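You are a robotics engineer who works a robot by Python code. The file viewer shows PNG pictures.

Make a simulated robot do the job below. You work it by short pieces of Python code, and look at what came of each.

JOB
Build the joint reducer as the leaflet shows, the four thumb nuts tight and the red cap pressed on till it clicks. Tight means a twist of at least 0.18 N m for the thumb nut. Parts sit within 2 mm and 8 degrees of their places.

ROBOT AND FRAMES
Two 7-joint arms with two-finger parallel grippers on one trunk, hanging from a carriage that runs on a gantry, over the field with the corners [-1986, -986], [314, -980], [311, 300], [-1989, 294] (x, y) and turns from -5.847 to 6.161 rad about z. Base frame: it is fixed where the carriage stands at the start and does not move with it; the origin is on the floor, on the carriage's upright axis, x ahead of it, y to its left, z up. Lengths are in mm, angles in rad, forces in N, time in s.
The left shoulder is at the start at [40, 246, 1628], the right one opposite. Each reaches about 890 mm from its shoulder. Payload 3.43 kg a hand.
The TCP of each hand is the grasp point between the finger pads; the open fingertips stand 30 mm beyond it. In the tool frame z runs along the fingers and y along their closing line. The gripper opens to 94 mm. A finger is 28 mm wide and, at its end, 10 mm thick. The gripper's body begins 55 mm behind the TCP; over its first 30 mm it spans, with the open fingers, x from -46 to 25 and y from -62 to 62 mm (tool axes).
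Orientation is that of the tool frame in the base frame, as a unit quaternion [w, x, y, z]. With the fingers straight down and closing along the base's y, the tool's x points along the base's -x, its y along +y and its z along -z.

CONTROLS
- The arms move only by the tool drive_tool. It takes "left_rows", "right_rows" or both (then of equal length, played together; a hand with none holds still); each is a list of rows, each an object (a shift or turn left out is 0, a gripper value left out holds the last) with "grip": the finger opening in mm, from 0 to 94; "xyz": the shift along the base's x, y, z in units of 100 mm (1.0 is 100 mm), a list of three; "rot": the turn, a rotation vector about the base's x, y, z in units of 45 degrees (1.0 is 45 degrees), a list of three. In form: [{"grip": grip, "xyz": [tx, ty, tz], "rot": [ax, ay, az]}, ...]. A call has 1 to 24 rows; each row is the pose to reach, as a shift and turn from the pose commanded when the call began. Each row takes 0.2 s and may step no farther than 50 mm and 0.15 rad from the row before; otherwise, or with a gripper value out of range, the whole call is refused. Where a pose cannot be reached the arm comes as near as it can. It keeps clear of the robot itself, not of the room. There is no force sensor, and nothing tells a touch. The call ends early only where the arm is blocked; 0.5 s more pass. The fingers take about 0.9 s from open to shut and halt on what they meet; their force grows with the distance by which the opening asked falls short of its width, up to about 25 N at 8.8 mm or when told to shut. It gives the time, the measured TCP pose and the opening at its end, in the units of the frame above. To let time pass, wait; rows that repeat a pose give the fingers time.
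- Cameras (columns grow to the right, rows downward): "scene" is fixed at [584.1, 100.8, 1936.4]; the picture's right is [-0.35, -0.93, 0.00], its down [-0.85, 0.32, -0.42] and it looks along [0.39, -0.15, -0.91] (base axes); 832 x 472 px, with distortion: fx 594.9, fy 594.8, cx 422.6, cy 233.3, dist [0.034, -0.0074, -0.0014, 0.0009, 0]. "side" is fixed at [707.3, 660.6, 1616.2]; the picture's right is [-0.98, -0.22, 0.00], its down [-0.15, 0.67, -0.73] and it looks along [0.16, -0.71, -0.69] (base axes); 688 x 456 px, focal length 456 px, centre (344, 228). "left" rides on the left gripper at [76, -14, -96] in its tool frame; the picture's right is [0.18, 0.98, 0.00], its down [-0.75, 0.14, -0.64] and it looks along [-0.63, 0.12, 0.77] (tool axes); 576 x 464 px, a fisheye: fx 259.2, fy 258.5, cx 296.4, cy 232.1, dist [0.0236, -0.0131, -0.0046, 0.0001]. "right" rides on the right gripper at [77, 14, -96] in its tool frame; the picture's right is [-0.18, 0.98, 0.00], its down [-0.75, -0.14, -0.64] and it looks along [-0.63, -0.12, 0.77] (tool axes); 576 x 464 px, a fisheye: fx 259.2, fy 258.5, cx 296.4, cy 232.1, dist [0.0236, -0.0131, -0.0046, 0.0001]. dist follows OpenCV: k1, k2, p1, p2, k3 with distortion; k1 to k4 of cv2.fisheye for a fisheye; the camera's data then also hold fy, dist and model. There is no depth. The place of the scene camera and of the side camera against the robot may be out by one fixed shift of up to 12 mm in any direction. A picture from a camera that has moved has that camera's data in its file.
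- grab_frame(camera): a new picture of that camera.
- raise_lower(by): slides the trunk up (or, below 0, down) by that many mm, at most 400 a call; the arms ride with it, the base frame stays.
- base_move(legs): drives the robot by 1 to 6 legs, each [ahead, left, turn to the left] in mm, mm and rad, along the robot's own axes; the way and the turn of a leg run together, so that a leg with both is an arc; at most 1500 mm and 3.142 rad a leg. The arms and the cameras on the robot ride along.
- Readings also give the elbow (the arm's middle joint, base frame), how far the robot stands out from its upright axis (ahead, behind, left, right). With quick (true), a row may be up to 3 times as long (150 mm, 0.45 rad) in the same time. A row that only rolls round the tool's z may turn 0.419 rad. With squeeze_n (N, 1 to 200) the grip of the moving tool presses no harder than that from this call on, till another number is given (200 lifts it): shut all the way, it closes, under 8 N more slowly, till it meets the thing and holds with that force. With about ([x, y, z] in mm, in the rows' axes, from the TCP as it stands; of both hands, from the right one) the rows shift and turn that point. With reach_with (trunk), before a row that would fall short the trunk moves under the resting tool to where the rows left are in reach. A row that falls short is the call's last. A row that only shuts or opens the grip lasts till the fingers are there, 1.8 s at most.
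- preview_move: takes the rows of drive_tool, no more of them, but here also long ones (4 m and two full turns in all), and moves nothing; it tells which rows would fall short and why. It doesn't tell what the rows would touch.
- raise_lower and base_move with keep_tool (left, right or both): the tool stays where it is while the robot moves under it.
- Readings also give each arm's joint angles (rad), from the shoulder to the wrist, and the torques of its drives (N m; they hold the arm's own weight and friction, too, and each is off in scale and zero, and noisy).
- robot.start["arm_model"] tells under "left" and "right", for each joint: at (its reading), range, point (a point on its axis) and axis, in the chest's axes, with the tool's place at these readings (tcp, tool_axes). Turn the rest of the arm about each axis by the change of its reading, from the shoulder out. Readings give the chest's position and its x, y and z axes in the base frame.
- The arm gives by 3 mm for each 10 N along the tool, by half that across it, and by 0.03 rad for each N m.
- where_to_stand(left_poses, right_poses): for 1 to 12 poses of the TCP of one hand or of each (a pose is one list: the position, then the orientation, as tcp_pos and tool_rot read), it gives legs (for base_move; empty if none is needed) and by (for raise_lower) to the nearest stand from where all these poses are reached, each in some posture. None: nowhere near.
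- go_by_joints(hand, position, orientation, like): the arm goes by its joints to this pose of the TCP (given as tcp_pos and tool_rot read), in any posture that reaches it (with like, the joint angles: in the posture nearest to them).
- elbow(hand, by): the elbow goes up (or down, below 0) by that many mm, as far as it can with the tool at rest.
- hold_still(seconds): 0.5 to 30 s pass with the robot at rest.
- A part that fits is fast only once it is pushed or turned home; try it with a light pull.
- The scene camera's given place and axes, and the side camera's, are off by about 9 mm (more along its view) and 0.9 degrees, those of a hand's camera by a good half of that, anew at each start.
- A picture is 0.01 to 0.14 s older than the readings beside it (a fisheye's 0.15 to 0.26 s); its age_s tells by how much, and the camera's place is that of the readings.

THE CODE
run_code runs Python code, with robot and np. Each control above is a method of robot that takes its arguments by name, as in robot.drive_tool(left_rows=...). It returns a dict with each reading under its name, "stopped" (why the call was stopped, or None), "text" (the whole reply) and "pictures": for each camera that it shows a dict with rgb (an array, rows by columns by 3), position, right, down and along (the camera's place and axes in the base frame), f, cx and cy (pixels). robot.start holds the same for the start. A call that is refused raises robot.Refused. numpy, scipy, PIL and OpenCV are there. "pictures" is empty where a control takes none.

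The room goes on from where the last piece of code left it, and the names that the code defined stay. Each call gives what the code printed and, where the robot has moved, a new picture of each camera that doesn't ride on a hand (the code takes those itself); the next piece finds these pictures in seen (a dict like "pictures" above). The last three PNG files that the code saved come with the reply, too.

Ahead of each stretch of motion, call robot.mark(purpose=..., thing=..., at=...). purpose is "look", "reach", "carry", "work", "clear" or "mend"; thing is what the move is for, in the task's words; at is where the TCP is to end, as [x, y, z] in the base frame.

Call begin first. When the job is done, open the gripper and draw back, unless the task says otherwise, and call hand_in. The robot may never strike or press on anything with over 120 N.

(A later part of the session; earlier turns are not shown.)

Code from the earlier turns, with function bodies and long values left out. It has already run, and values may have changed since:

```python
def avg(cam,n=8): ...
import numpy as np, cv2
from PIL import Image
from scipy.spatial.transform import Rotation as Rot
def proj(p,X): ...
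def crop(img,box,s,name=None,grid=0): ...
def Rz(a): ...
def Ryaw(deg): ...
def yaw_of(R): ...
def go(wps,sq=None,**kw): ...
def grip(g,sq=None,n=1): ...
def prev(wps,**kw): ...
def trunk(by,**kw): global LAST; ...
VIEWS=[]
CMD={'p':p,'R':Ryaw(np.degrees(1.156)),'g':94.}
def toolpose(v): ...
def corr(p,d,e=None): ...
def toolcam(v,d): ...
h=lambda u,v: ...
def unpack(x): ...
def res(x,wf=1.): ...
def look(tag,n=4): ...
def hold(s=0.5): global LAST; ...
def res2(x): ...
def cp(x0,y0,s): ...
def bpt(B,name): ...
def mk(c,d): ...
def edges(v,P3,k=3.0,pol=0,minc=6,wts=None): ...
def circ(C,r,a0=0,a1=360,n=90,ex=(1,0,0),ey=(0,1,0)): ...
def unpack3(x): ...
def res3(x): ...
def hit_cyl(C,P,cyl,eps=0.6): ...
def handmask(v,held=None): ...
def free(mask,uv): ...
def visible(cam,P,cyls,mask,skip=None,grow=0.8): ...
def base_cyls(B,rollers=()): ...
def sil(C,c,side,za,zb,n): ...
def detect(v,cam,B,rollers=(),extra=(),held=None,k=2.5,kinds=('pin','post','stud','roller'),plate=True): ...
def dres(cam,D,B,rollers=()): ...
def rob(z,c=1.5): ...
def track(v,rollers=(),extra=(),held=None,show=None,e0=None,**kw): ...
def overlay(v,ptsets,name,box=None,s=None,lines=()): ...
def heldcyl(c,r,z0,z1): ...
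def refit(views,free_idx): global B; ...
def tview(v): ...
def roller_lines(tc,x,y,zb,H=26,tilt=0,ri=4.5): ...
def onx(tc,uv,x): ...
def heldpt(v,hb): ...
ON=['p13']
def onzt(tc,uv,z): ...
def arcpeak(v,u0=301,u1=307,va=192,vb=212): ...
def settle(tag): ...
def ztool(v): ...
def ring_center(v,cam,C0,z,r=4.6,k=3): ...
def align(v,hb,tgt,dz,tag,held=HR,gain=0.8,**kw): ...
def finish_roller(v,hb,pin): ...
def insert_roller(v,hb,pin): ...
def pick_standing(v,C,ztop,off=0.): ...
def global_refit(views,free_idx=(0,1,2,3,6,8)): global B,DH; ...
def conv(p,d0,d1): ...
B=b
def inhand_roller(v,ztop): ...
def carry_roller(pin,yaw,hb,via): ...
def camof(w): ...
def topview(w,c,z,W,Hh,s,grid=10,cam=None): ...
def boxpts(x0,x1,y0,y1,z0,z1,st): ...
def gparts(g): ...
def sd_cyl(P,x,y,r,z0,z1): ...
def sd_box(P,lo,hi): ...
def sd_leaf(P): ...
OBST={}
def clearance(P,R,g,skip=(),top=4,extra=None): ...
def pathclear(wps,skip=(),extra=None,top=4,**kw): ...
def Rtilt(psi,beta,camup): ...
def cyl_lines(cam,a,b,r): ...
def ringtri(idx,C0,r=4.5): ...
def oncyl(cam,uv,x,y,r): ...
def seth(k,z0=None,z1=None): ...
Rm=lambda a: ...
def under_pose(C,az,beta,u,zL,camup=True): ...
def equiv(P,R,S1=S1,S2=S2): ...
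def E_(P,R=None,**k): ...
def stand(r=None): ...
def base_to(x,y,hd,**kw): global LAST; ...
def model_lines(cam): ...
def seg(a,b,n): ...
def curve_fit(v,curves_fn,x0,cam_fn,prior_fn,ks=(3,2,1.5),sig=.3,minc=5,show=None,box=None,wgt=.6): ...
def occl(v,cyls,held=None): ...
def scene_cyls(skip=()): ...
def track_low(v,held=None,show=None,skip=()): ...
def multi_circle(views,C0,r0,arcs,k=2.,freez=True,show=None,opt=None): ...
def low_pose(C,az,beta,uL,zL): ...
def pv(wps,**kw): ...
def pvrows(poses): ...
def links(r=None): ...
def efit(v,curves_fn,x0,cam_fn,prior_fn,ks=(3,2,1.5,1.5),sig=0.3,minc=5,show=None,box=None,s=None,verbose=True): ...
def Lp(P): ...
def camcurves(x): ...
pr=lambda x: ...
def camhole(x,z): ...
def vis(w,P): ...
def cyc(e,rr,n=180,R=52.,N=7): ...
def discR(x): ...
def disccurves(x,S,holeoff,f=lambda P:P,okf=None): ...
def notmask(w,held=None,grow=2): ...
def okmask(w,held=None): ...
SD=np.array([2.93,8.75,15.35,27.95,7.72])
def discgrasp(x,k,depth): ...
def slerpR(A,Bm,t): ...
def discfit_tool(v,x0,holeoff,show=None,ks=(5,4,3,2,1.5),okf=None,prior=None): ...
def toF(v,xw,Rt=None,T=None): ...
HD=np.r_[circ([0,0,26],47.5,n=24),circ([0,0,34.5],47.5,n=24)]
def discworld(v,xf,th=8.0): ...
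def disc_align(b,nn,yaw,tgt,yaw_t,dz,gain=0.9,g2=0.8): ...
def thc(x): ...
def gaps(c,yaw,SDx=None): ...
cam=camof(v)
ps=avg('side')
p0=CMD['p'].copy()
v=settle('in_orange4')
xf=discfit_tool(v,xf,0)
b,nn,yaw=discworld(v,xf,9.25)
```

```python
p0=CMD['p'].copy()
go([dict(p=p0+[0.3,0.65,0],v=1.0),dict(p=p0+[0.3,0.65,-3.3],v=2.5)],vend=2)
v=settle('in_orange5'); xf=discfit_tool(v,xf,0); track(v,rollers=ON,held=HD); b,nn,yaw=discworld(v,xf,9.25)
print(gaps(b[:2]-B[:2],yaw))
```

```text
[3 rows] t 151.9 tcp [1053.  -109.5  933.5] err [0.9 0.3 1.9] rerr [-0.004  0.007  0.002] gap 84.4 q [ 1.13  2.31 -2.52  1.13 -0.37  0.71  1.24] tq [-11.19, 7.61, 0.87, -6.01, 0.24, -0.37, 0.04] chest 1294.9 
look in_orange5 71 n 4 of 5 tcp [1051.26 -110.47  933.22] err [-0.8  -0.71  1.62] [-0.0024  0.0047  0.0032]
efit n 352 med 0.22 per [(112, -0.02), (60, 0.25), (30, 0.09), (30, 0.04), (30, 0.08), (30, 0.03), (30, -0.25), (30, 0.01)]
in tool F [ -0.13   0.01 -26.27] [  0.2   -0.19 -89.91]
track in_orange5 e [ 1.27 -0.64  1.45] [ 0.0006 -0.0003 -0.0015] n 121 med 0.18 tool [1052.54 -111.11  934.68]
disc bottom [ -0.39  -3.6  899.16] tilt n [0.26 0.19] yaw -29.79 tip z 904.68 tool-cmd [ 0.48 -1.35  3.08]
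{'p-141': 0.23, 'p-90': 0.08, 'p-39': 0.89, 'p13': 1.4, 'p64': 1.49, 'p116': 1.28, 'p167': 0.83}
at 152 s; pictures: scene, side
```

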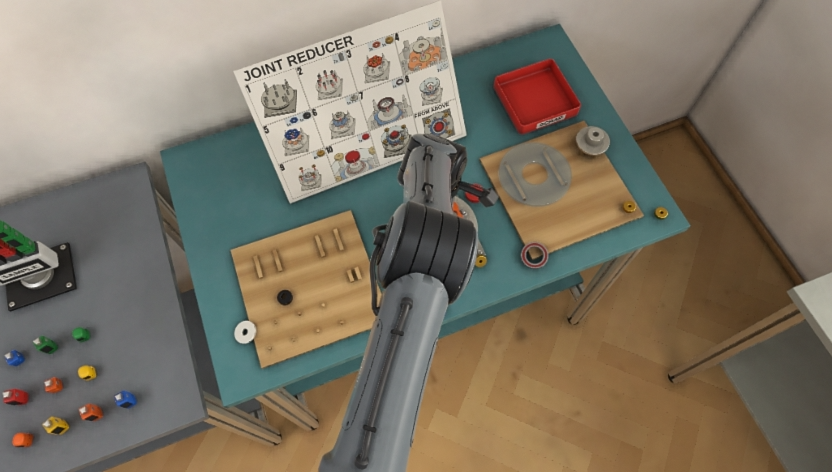

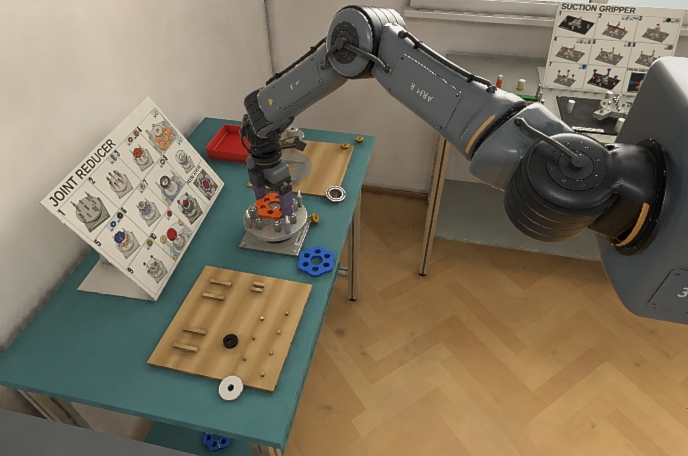

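```python
p0=CMD['p'].copy()
go([dict(p=p0+[0.5,0.5,1.7],v=1.2)],vend=1.2)
v=settle('in_orange6'); xf=discfit_tool(v,xf,0); track(v,rollers=ON,held=HD); b,nn,yaw=discworld(v,xf,9.25)
print(gaps(b[:2]-B[:2],yaw))
```

```text
[2 rows] t 153.1 tcp [1051.9 -109.9  934.2] err [-0.7 -0.6  0.9] rerr [-0.006  0.006  0.004] gap 84.4 q [ 1.12  2.31 -2.52  1.13 -0.37  0.7   1.24] tq [-12.62, 8.97, 1.42, -6.05, 0.29, -0.03, 0.09] chest 1294.7 
look in_orange6 72 n 4 of 5 tcp [1052.04 -109.94  934.61] err [-0.52 -0.68  1.31] [-0.0036  0.0035  0.0022]
efit n 359 med 0.22 per [(120, -0.04), (60, 0.25), (30, 0.07), (30, 0.03), (30, 0.05), (29, -0.0), (30, -0.25), (30, 0.02)]
in tool F [ -0.16   0.02 -26.22] [  0.2   -0.2  -89.88]
track in_orange6 e [ 0.66 -0.45  0.25] [ 0.0005 -0.0004 -0.0003] n 125 med 0.13 tool [1052.7  -110.39  934.86]
disc bottom [ -0.2   -2.95 899.4 ] tilt n [0.19 0.26] yaw -29.75 tip z 904.86 tool-cmd [ 0.14 -1.13  1.56]
{'p-141': 0.61, 'p-90': 0.73, 'p-39': 0.89, 'p13': 0.88, 'p64': 0.81, 'p116': 0.72, 'p167': 0.64}
at 154 s; pictures: scene, side
```

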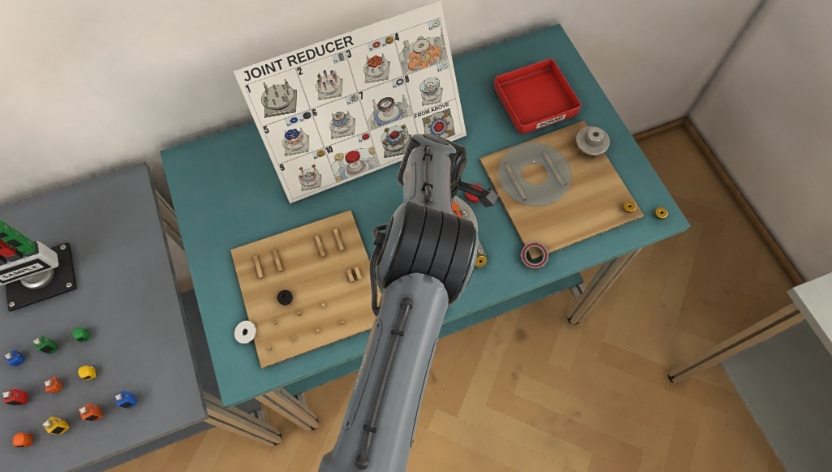

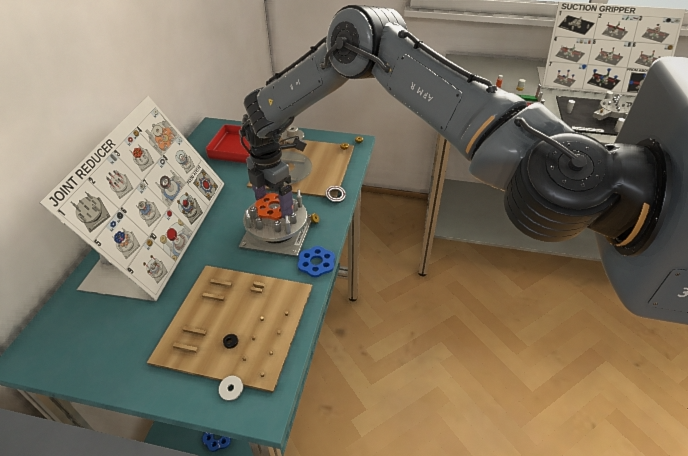

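```python
p0=CMD['p'].copy()
go([dict(p=p0+[0.1,0,-2.0],v=2)],vend=2)
v=settle('in_orange7'); xf=discfit_tool(v,xf,0); track(v,rollers=ON,held=HD); b,nn,yaw=discworld(v,xf,9.25)
print(gaps(b[:2]-B[:2],yaw))
crop(v['rgb'],(170,70,440,290),4.2,'a.png')
```

```text
[2 rows] t 154.2 tcp [1052.  -109.9  934.1] err [-0.7 -0.6  2.8] rerr [-0.004  0.007  0.002] gap 84.4 q [ 1.13  2.31 -2.52  1.13 -0.37  0.7   1.24] tq [-11.34, 7.34, 2.15, -5.16, 0.55, -0.42, 0.2] chest 1294.9 
look in_orange7 73 n 4 of 5 tcp [1053.13 -110.99  934.28] err [ 0.47 -1.73  2.98] [-0.0039  0.0057  0.002 ]
efit n 358 med 0.21 per [(118, -0.03), (60, 0.26), (30, 0.06), (30, 0.01), (30, 0.05), (30, 0.06), (30, -0.27), (30, 0.01)]
in tool F [ -0.16   0.01 -26.22] [  0.23  -0.18 -89.88]
track in_orange7 e [-0.31  0.53  0.45] [ 0.001   0.0001 -0.0001] n 126 med 0.17 tool [1052.82 -110.46  934.73]
disc bottom [ -0.17  -3.01 899.26] tilt n [0.38 0.25] yaw -29.75 tip z 904.73 tool-cmd [ 0.16 -1.2   3.43]
{'p-141': 0.62, 'p-90': 0.67, 'p-39': 0.84, 'p13': 0.89, 'p64': 0.86, 'p116': 0.79, 'p167': 0.7}
at 155 s; pictures: scene, side, a.png
```

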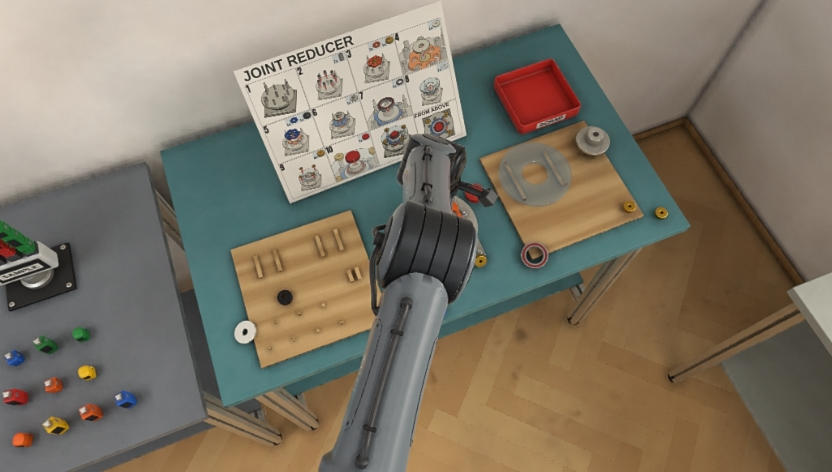

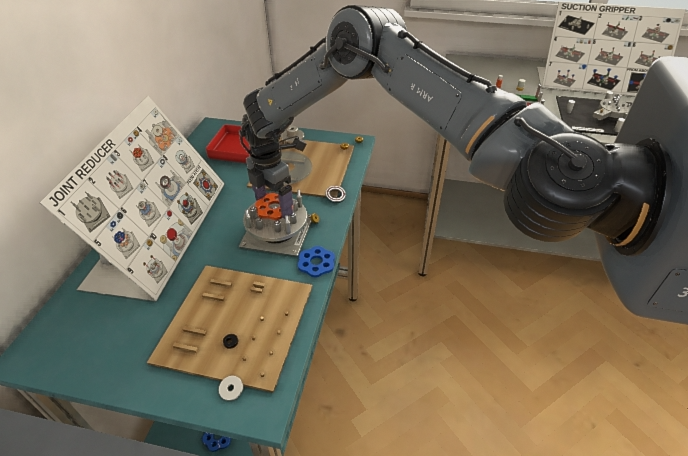

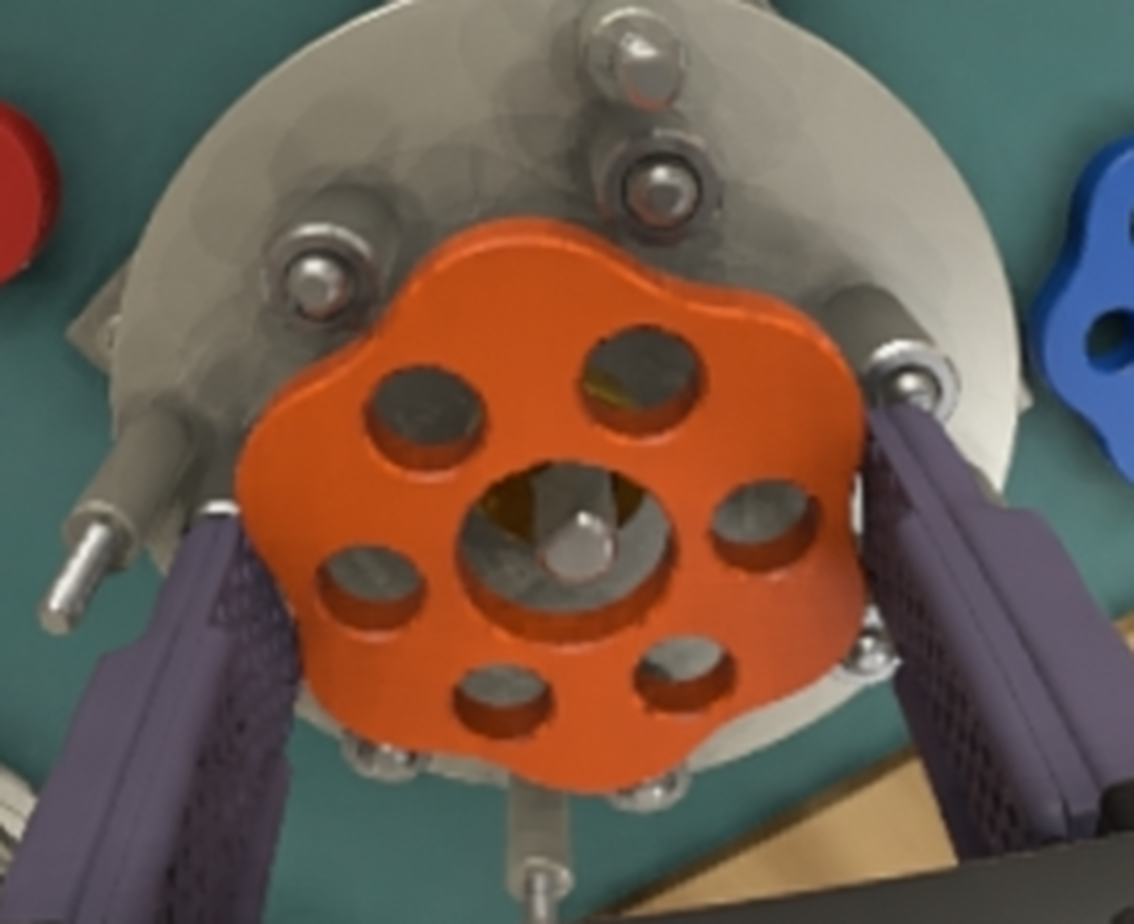

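```python
w=VIEWS[57]; cam=camof(w)
L=[]
for k in ON:
    c=bpt(B,k+':b'); L+=[proj(cam,circ(c+[0,0,26],8,0,360.01,40)),proj(cam,circ(c+[0,0,28],2.5,0,360.01,30))]
overlay(w,[L[0][:1]],'a.png',box=(180,20,400,170),s=6,lines=L)
crop(w['rgb'],(180,20,400,170),6,'b.png',grid=10)
w=VIEWS[44]; crop(w['rgb'],(150,0,450,170),4.5,'c.png',grid=10)
```

```text
at 155 s; pictures: a.png, b.png, c.png
```

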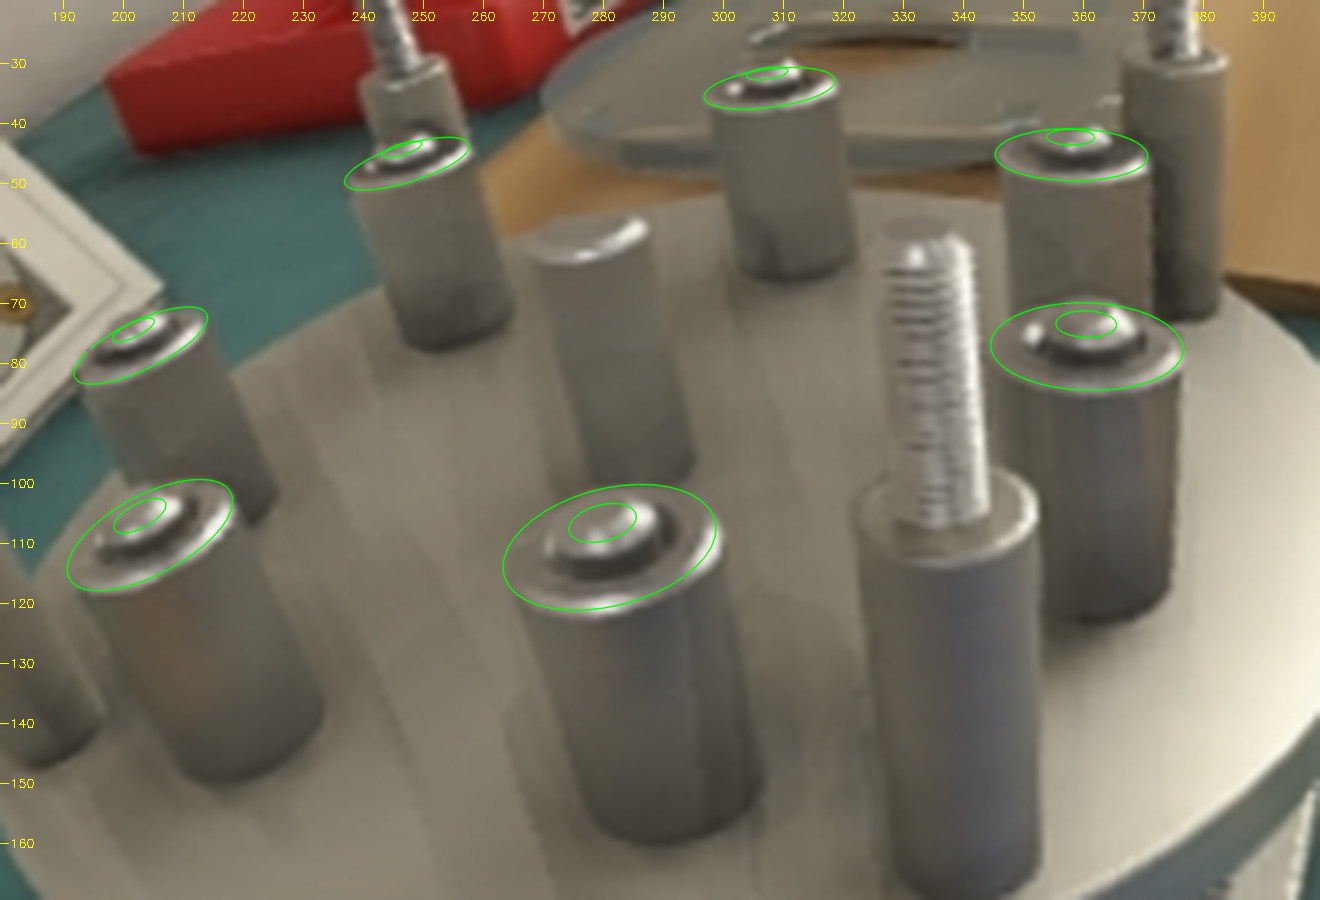

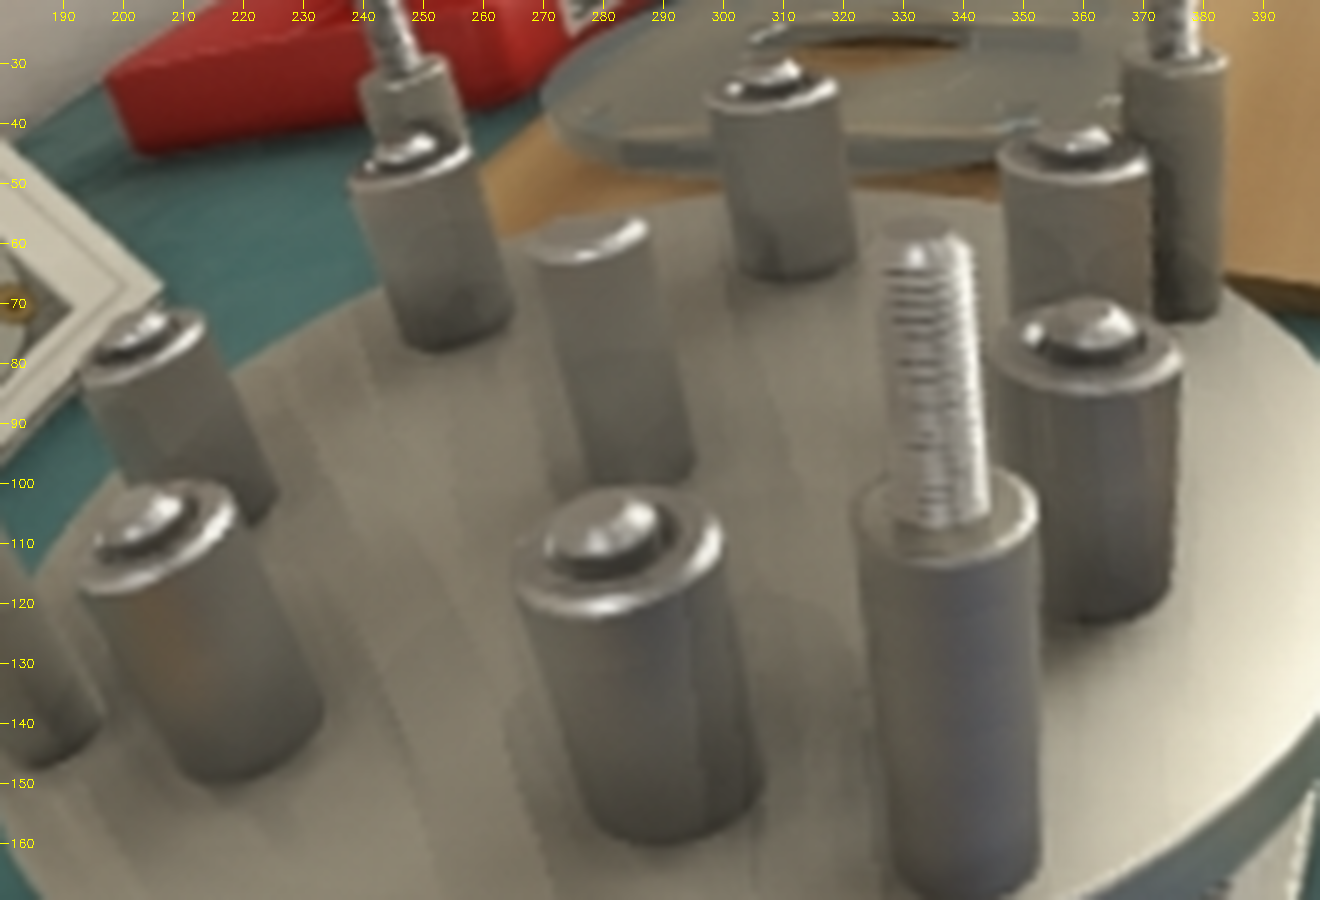

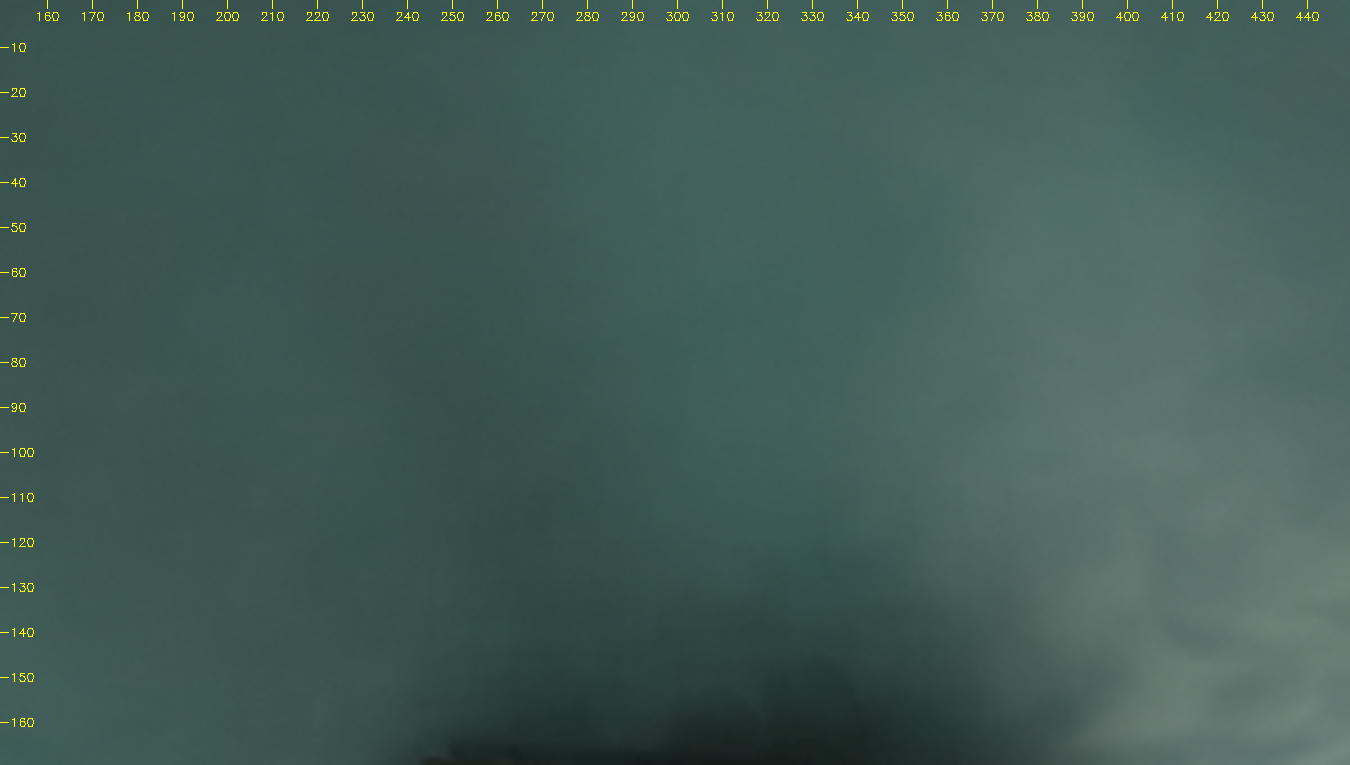

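```python
p0=CMD['p'].copy()
go([dict(p=p0+[0,-0.15,2.2],v=3)],vend=3)
v=settle('in_orange8'); xf=discfit_tool(v,xf,0); track(v,rollers=ON,held=HD); b,nn,yaw=discworld(v,xf,9.25)
g_=gaps(b[:2]-B[:2],yaw); print(g_)
if min(g_.values())>0.35:
    robot.mark(purpose='clear',thing='orange disc',at=CMD['p'].round(1).tolist())
    grip(92)
    v=settle('rel_orange'); track(v,rollers=ON,held=HD)
crop(v['rgb'],(170,60,440,290),4.2,'a.png')
```

```text
[1 rows] t 155.1 tcp [1052.  -109.9  934.2] err [-0.7 -0.5  0.7] rerr [-0.003  0.005  0.004] gap 84.4 q [ 1.13  2.31 -2.52  1.13 -0.37  0.7   1.24] tq [-12.93, 9.37, 1.9, -5.8, 0.41, 0.0, 0.06] chest 1294.7 
look in_orange8 74 n 4 of 5 tcp [1052.91 -108.97  934.2 ] err [0.25 0.44 0.7 ] [-0.0019  0.0016  0.0024]
efit n 360 med 0.22 per [(121, -0.02), (60, 0.26), (30, 0.1), (30, 0.05), (30, 0.05), (29, 0.01), (30, -0.25), (30, 0.0)]
in tool F [ -0.17   0.02 -26.19] [  0.25  -0.17 -89.86]
track in_orange8 e [-0.25 -1.45  0.66] [ 0.0001  0.0004 -0.0005] n 124 med 0.15 tool [1052.66 -110.42  934.87]
disc bottom [ -0.21  -2.94 899.43] tilt n [0.18 0.18] yaw -29.73 tip z 904.87 tool-cmd [ 0.   -1.01  1.37]
{'p-141': 0.6, 'p-90': 0.74, 'p-39': 0.89, 'p13': 0.88, 'p64': 0.81, 'p116': 0.72, 'p167': 0.63}
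[1 rows] t 156.4 tcp [1052.  -109.8  934.2] err [-0.7 -0.4  0.7] rerr [-0.003  0.005  0.004] gap 92.5 q [ 1.13  2.31 -2.52  1.13 -0.37  0.7   1.24] tq [-13.06, 9.93, 1.4, -6.14, 0.24, -0.03, 0.11] chest 1294.8 
look rel_orange 75 n 4 of 5 tcp [1052.92 -108.97  934.2 ] err [0.26 0.44 0.7 ] [-0.002   0.0015  0.0024]
track rel_orange e [-0.26 -1.46  0.68] [ 0.0003  0.0004 -0.001 ] n 127 med 0.15 tool [1052.66 -110.43  934.88]
at 157 s; pictures: scene, side, a.png
```

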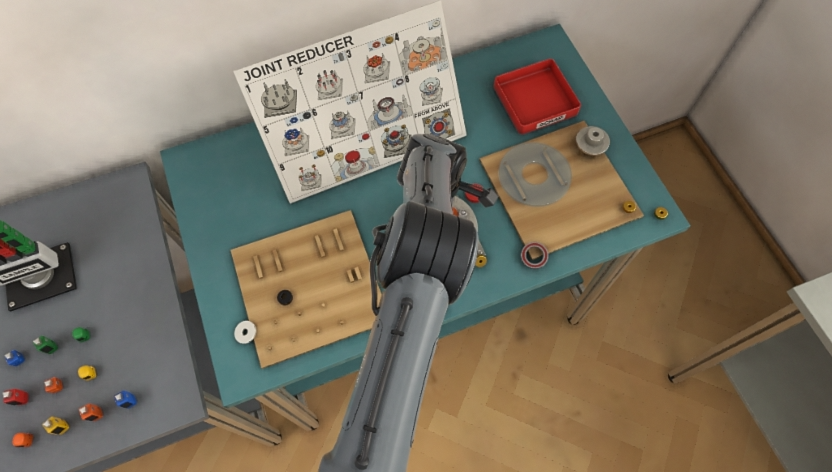

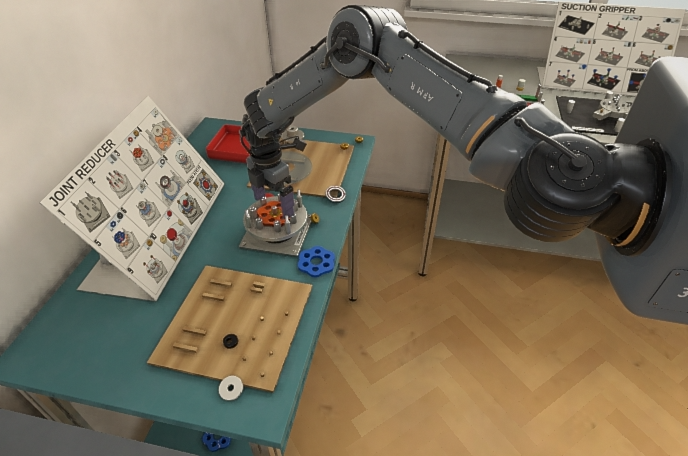

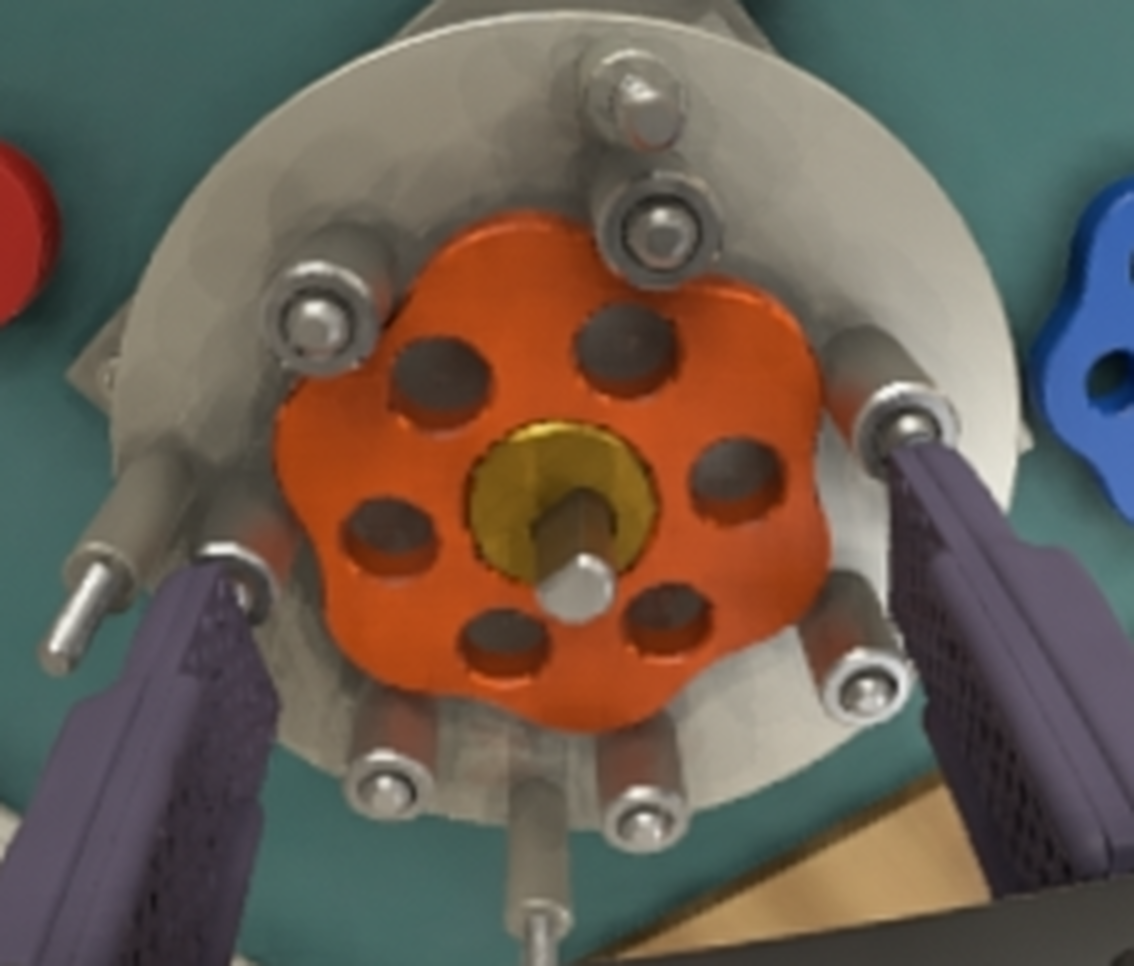

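```python
track(v,rollers=ON)
cam=camof(v)
def ok_ring(w):
    cam=camof(w); m=handmask(w).copy().astype(np.uint8)
    for k in list(ON)+['shaft']:
        c=bpt(B,k+':b') if k!='shaft' else np.array([B[0],B[1],883.])
        r=8.6 if k!='shaft' else 6.6
        lo=884 if k!='shaft' else 883
        P=np.r_[circ([c[0],c[1],lo],r,n=24),circ([c[0],c[1],899.5 if k!='shaft' else 904.5],r,n=24)]
        cv2.fillConvexPoly(m,cv2.convexHull(np.round(proj(cam,P)).astype(np.int32)),1)
    def f(p,P):
        u=np.clip(np.round(p[:,0]).astype(int),0,575); vv=np.clip(np.round(p[:,1]).astype(int),0,463); return m[vv,u]==0
    return f
okf=ok_ring(v)
xs,sg=efit(v,lambda x:disccurves(x,SD,0,okf=okf),np.r_[B[0],B[1]-3,882.3,0,0,np.radians(-30)],lambda x:cam,lambda x:np.r_[(x[2]-882.3)/5],ks=(3,2,1.5),show='a.png')
print((xs[:3]-[B[0],B[1],0]).round(2),np.degrees(xs[3:]).round(2))
OBST['discO']=('cyl',B[0],B[1]-3,46,873,883.2)
Image.fromarray(np.hstack([topview(VIEWS[i],(990,322),828,80,80,6.5) for i in (53,62,64)])).save('b.png')
Image.fromarray(np.hstack([topview(VIEWS[i],(1039,226),838,60,60,8.5) for i in (53,62,64)])).save('c.png')
```

```text
track rel_orange e [-0.3  -1.43  0.78] [ 0.0003 -0.0001 -0.0011] n 223 med 0.18 tool [1052.62 -110.4   934.98]
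efit n 376 med 0.26 per [(152, 0.02), (48, -0.6), (30, 0.03), (28, -0.05), (30, 0.07), (30, -0.26), (29, -0.01), (29, 0.03)]
[ -0.61  -3.27 883.11] [  0.19  -0.27 -29.92]
at 157 s; pictures: a.png, b.png, c.png
```

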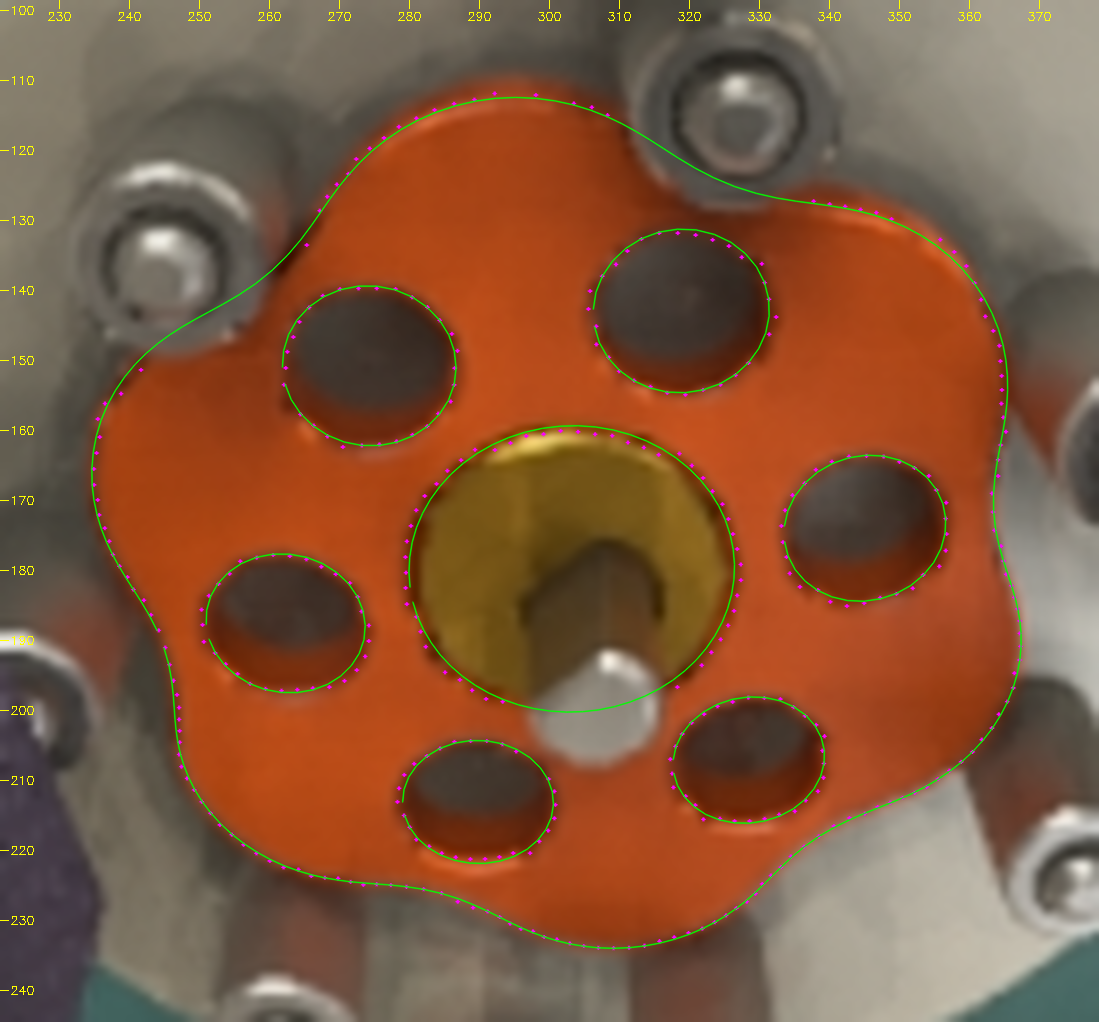

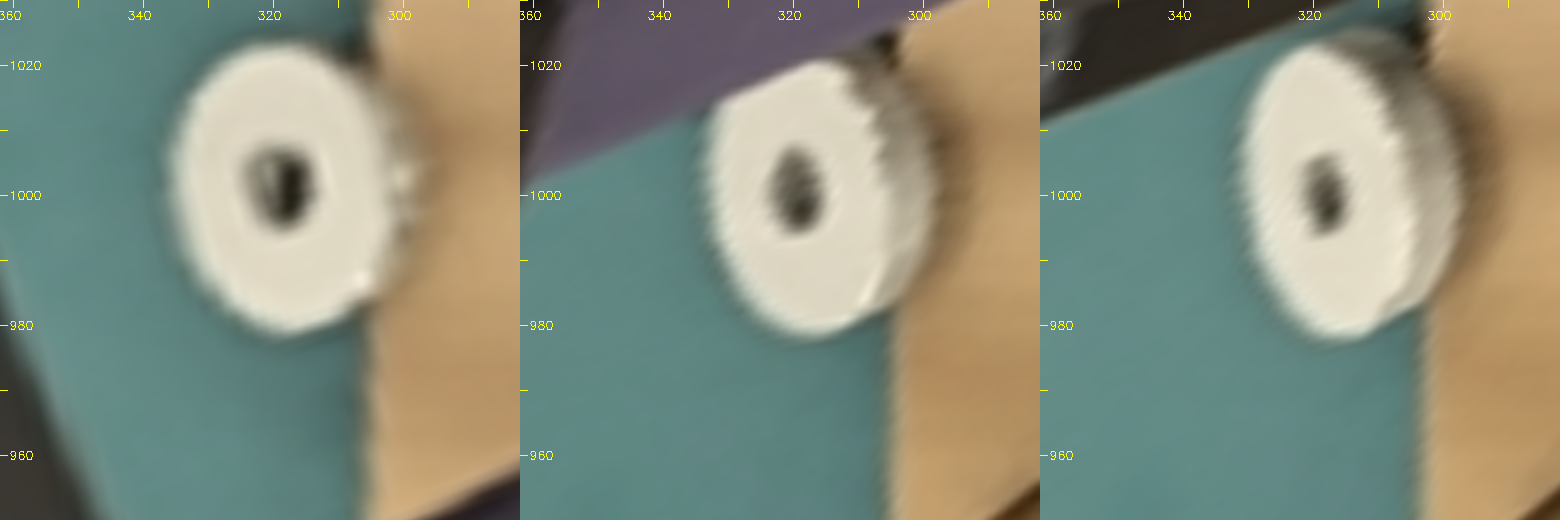

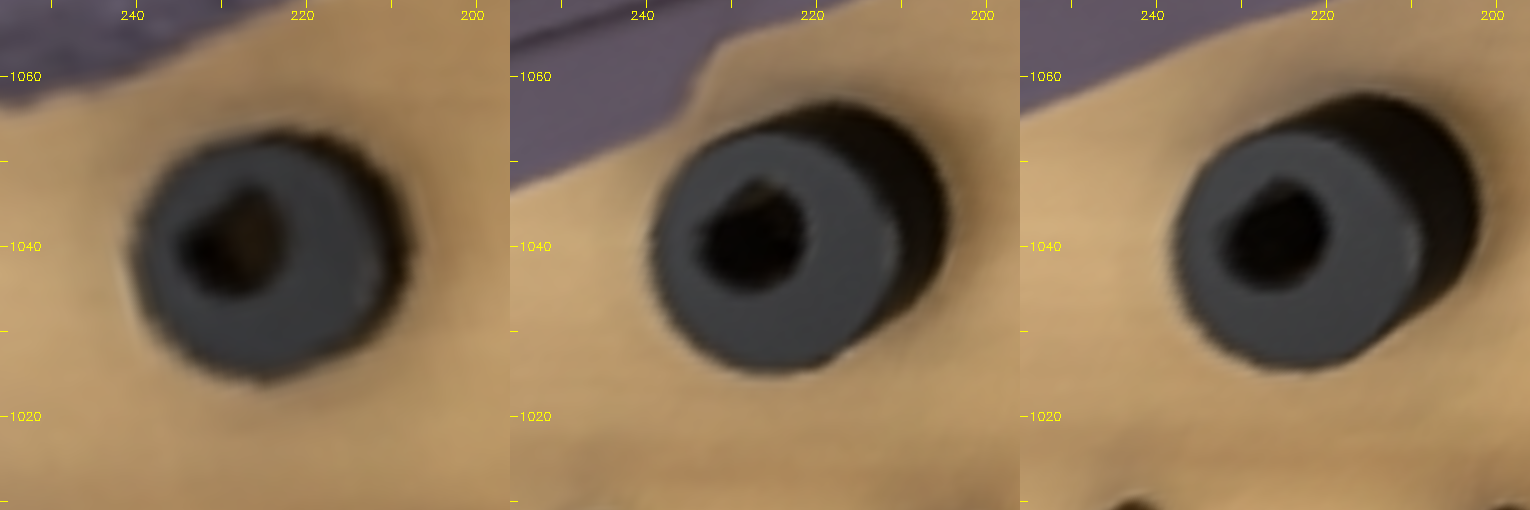

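```python
def frame(x): return Rot.from_rotvec([x[3],x[4],0]).as_matrix()
def ringcurves(x,cam,Ro,ri,th,okf=None,f=lambda P:P,campos=None,bottom=True,inner=True):
    """top circle, top of hole, near half of the bottom circle"""
    Rm=frame(x); T=lambda P:f(x[:3]+P@Rm.T); o={} if okf is None else dict(ok=okf)
    cp_=cam['position'] if campos is None else campos
    d=Rm.T@(cp_-x[:3]); a=np.degrees(np.arctan2(d[1],d[0]))
    C=[(T(circ([0,0,0],Ro,n=72)),o)]
    if inner: C.append((T(circ([0,0,0],ri,n=30)),o))
    if bottom: C.append((T(circ([0,0,-th],Ro,a-65,a+65,26)),o))
    return C
for i in (53,62,64):
    w=VIEWS[i]; cam=camof(w); okf=okmask(w)
    x0=np.r_[1001,318,829,-0.27,0,22,6.7,4]
    x,sg=efit(w,lambda x:ringcurves(x,cam,x[5],x[6],x[7],okf),x0,lambda x:cam,lambda x:np.r_[(x[2]-829)/1,(x[7]-4)/1.5,(x[6]-6.7)/.5],ks=(3,2,1.5,1),show={53:'a.png',62:'b.png',64:'c.png'}[i],s=14)
    print(i,x.round(2),np.degrees(x[3:5]).round(1))
```

```text
efit n 105 med 0.14 per [(51, 0.0), (30, 0.06), (24, -0.01)]
53 [1001.34  317.85  828.96   -0.25   -0.01   21.96    6.29    0.21] [-14.2  -0.5]
efit n 30 med 0.11 per [(22, -0.01), None, (8, 0.05)]
62 [1003.94  321.37  829.     -0.23   -0.08   25.79    6.7     4.05] [-13.2  -4.6]
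efit n 65 med 0.12 per [(35, -0.03), (16, 0.15), (14, -0.01)]
64 [1001.56  316.66  828.91   -0.23   -0.     22.13    6.27    3.82] [-13.2  -0.1]
at 157 s; pictures: a.png, b.png, c.png
```

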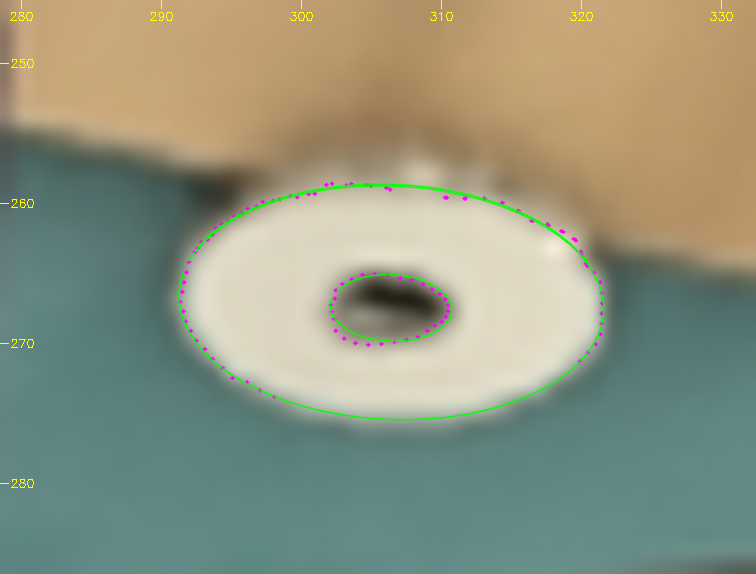

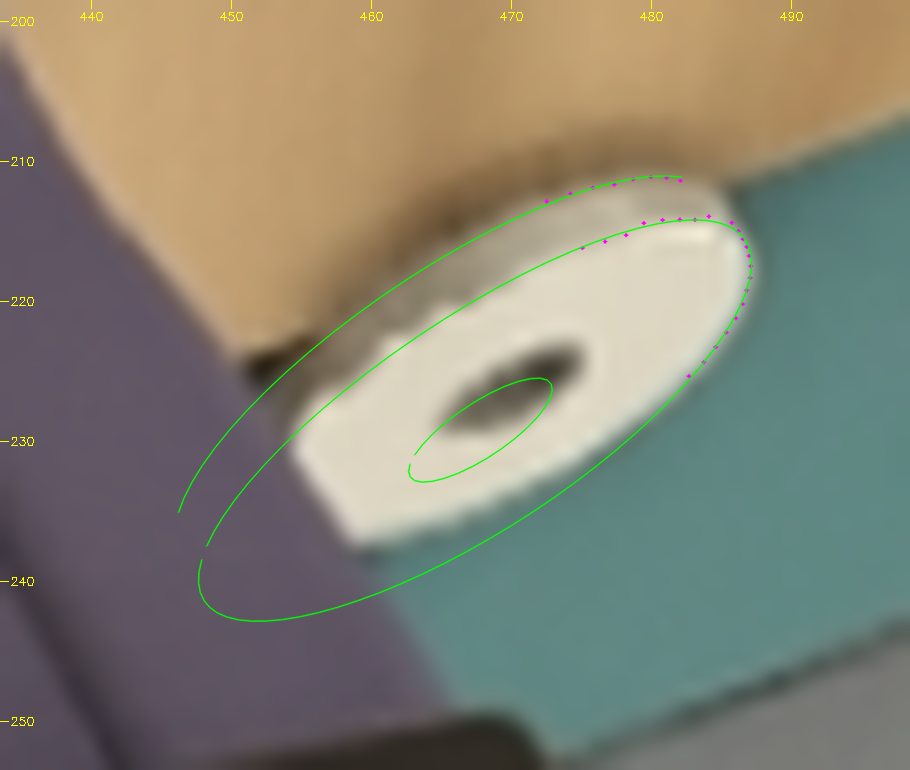

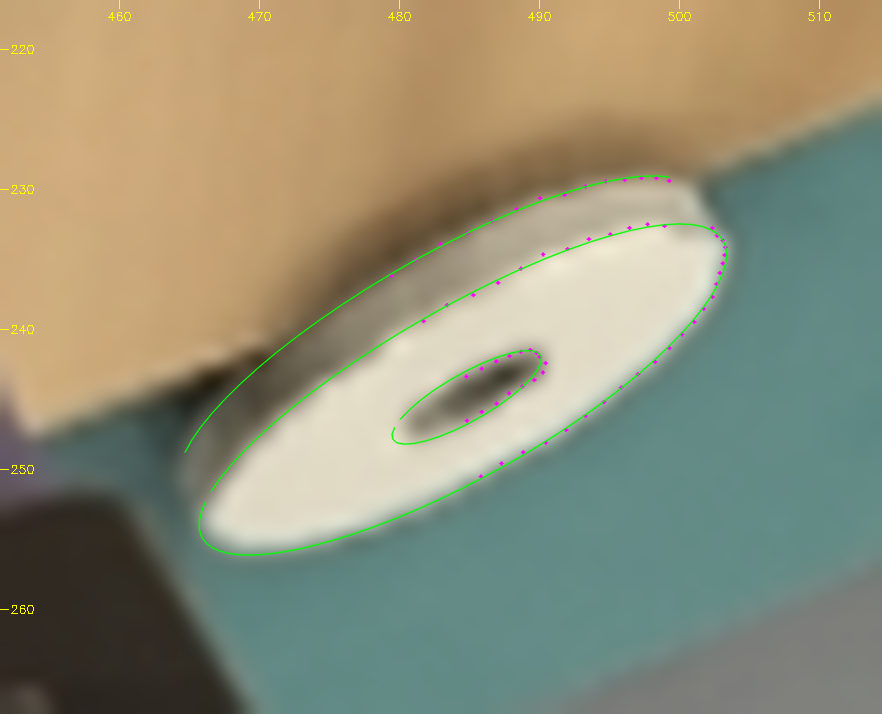

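```python
xw=np.r_[1001.4,317.3,829,np.radians(-13.5),0]
Rd=frame(xw); n=Rd[:,2]; Rg=Rd@Ryaw(90); Pg=xw[:3]+n*(30-3.3)
Ppre=Pg+n*25
p0=CMD['p'].copy()
wps=[dict(p=p0+[0,2,42],R=CMD['R'],g=92,r=20,v=25),dict(p=np.array([1025,130,975.]),g=70,r=80),dict(p=Ppre+n*30,R=Rg,g=56,r=20),dict(p=Ppre,R=Rg,v=22)]
prev(wps); print(pathclear(wps,top=5))
prev(wps+[dict(p=Pg),dict(p=Pg+[0,0,110]),dict(p=np.array([B[0],B[1],975]),R=Ryaw(90)),dict(p=np.array([B[0],B[1],913]))],v=120,w=.4)
print(clearance(np.array([B[0],B[1],914]),Ryaw(90),54))
```

```text
15 rows: every row is in reach
[(5.7, 0, 'finger', 's-45'), (7.2, 0, 'finger', 's135'), (7.3, 0, 'finger', 's-45stud'), (8.3, 0, 'finger', 'p167'), (8.6, 0, 'finger', 'p-39')]
21 rows: every row is in reach
[(0.8, 'finger', 'discO'), (5.7, 'finger', 'p13'), (5.7, 'finger', 'p167'), (10.7, 'finger', 'p-39')]
at 157 s; pictures: scene, side
```

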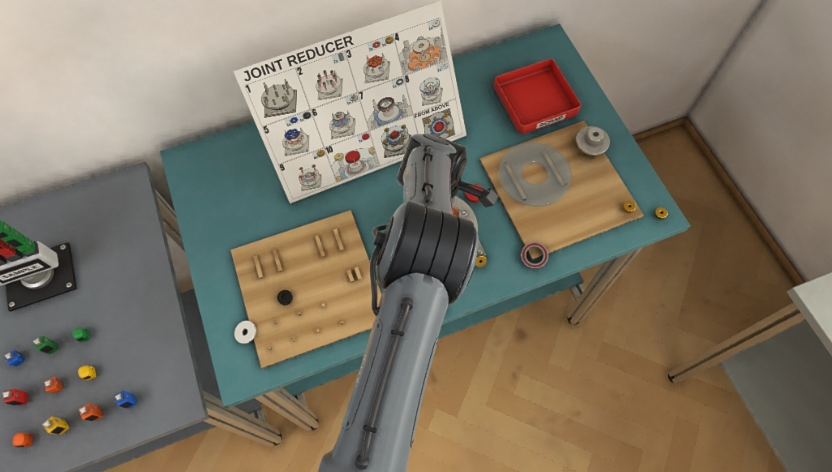

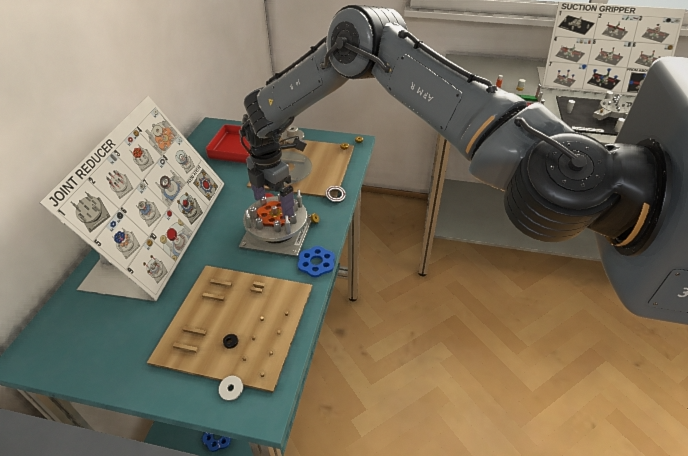

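```python
robot.mark(purpose='reach',thing='white washer',at=Pg.round(1).tolist())
go(wps)
v=settle('pre_washer')
def ringfit_tool(v,x0,Ro,ri,th,show=None,ks=(5,3,2,1.5),okf=None,free=False,s=None,box=None,zs=3,**kw):
    tv=tview(v); okf=okf or okmask(v); cF=tv['position']*[-1,1,-1]; f=lambda P:P*[-1,1,-1]
    x0=np.r_[x0[:5],Ro,ri,th]; w=1.0 if free else 0.02
    x,sg=efit(v,lambda x:ringcurves(x,tv,x[5],x[6],x[7],okf,f=f,campos=cF,**kw),x0,lambda x:tv,lambda x:np.r_[(x[2]-x0[2])/zs,(x[5]-Ro)/.02,(x[6]-ri)/w,(x[7]-th)/w,(x[3:5]-x0[3:5])/.1],ks=ks,show=show,s=s,box=box)
    print('in tool F',x[:3].round(2),np.degrees(x[3:5]).round(2),x[5:].round(2),'sig',sg[:3].round(2),np.degrees(sg[3:5]).round(1)); return x
xf=ringfit_tool(v,toF(v,np.r_[xw,0]),22,6.4,4,show='a.png',free=True)
crop(v['rgb'],(0,0,576,464),2,'b.png')
```

```text
[15 rows] t 160.4 tcp [1000.8  327.   879.8] err [-0.6 -2.4  0.5] rerr [-0.004 -0.001  0.003] gap 56.4 q [ 0.46  1.76 -1.28  1.51 -1.01  0.18  1.4 ] tq [4.35, 19.88, 4.92, -1.67, -0.19, -0.05, 0.19] chest 1296.6 
look pre_washer 76 n 4 of 5 tcp [1002.31  327.82  881.32] err [ 0.91 -1.55  2.05] [-0.0017 -0.0053  0.0015]
efit n 122 med 0.22 per [(71, -0.02), (27, 0.03), (24, 0.08)]
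in tool F [  1.31   0.84 -53.94] [-1.16 -2.31] [22.    6.2   0.82] sig [0.17 0.04 0.33] [0.4 0.4]
at 161 s; pictures: scene, side, a.png, b.png
```

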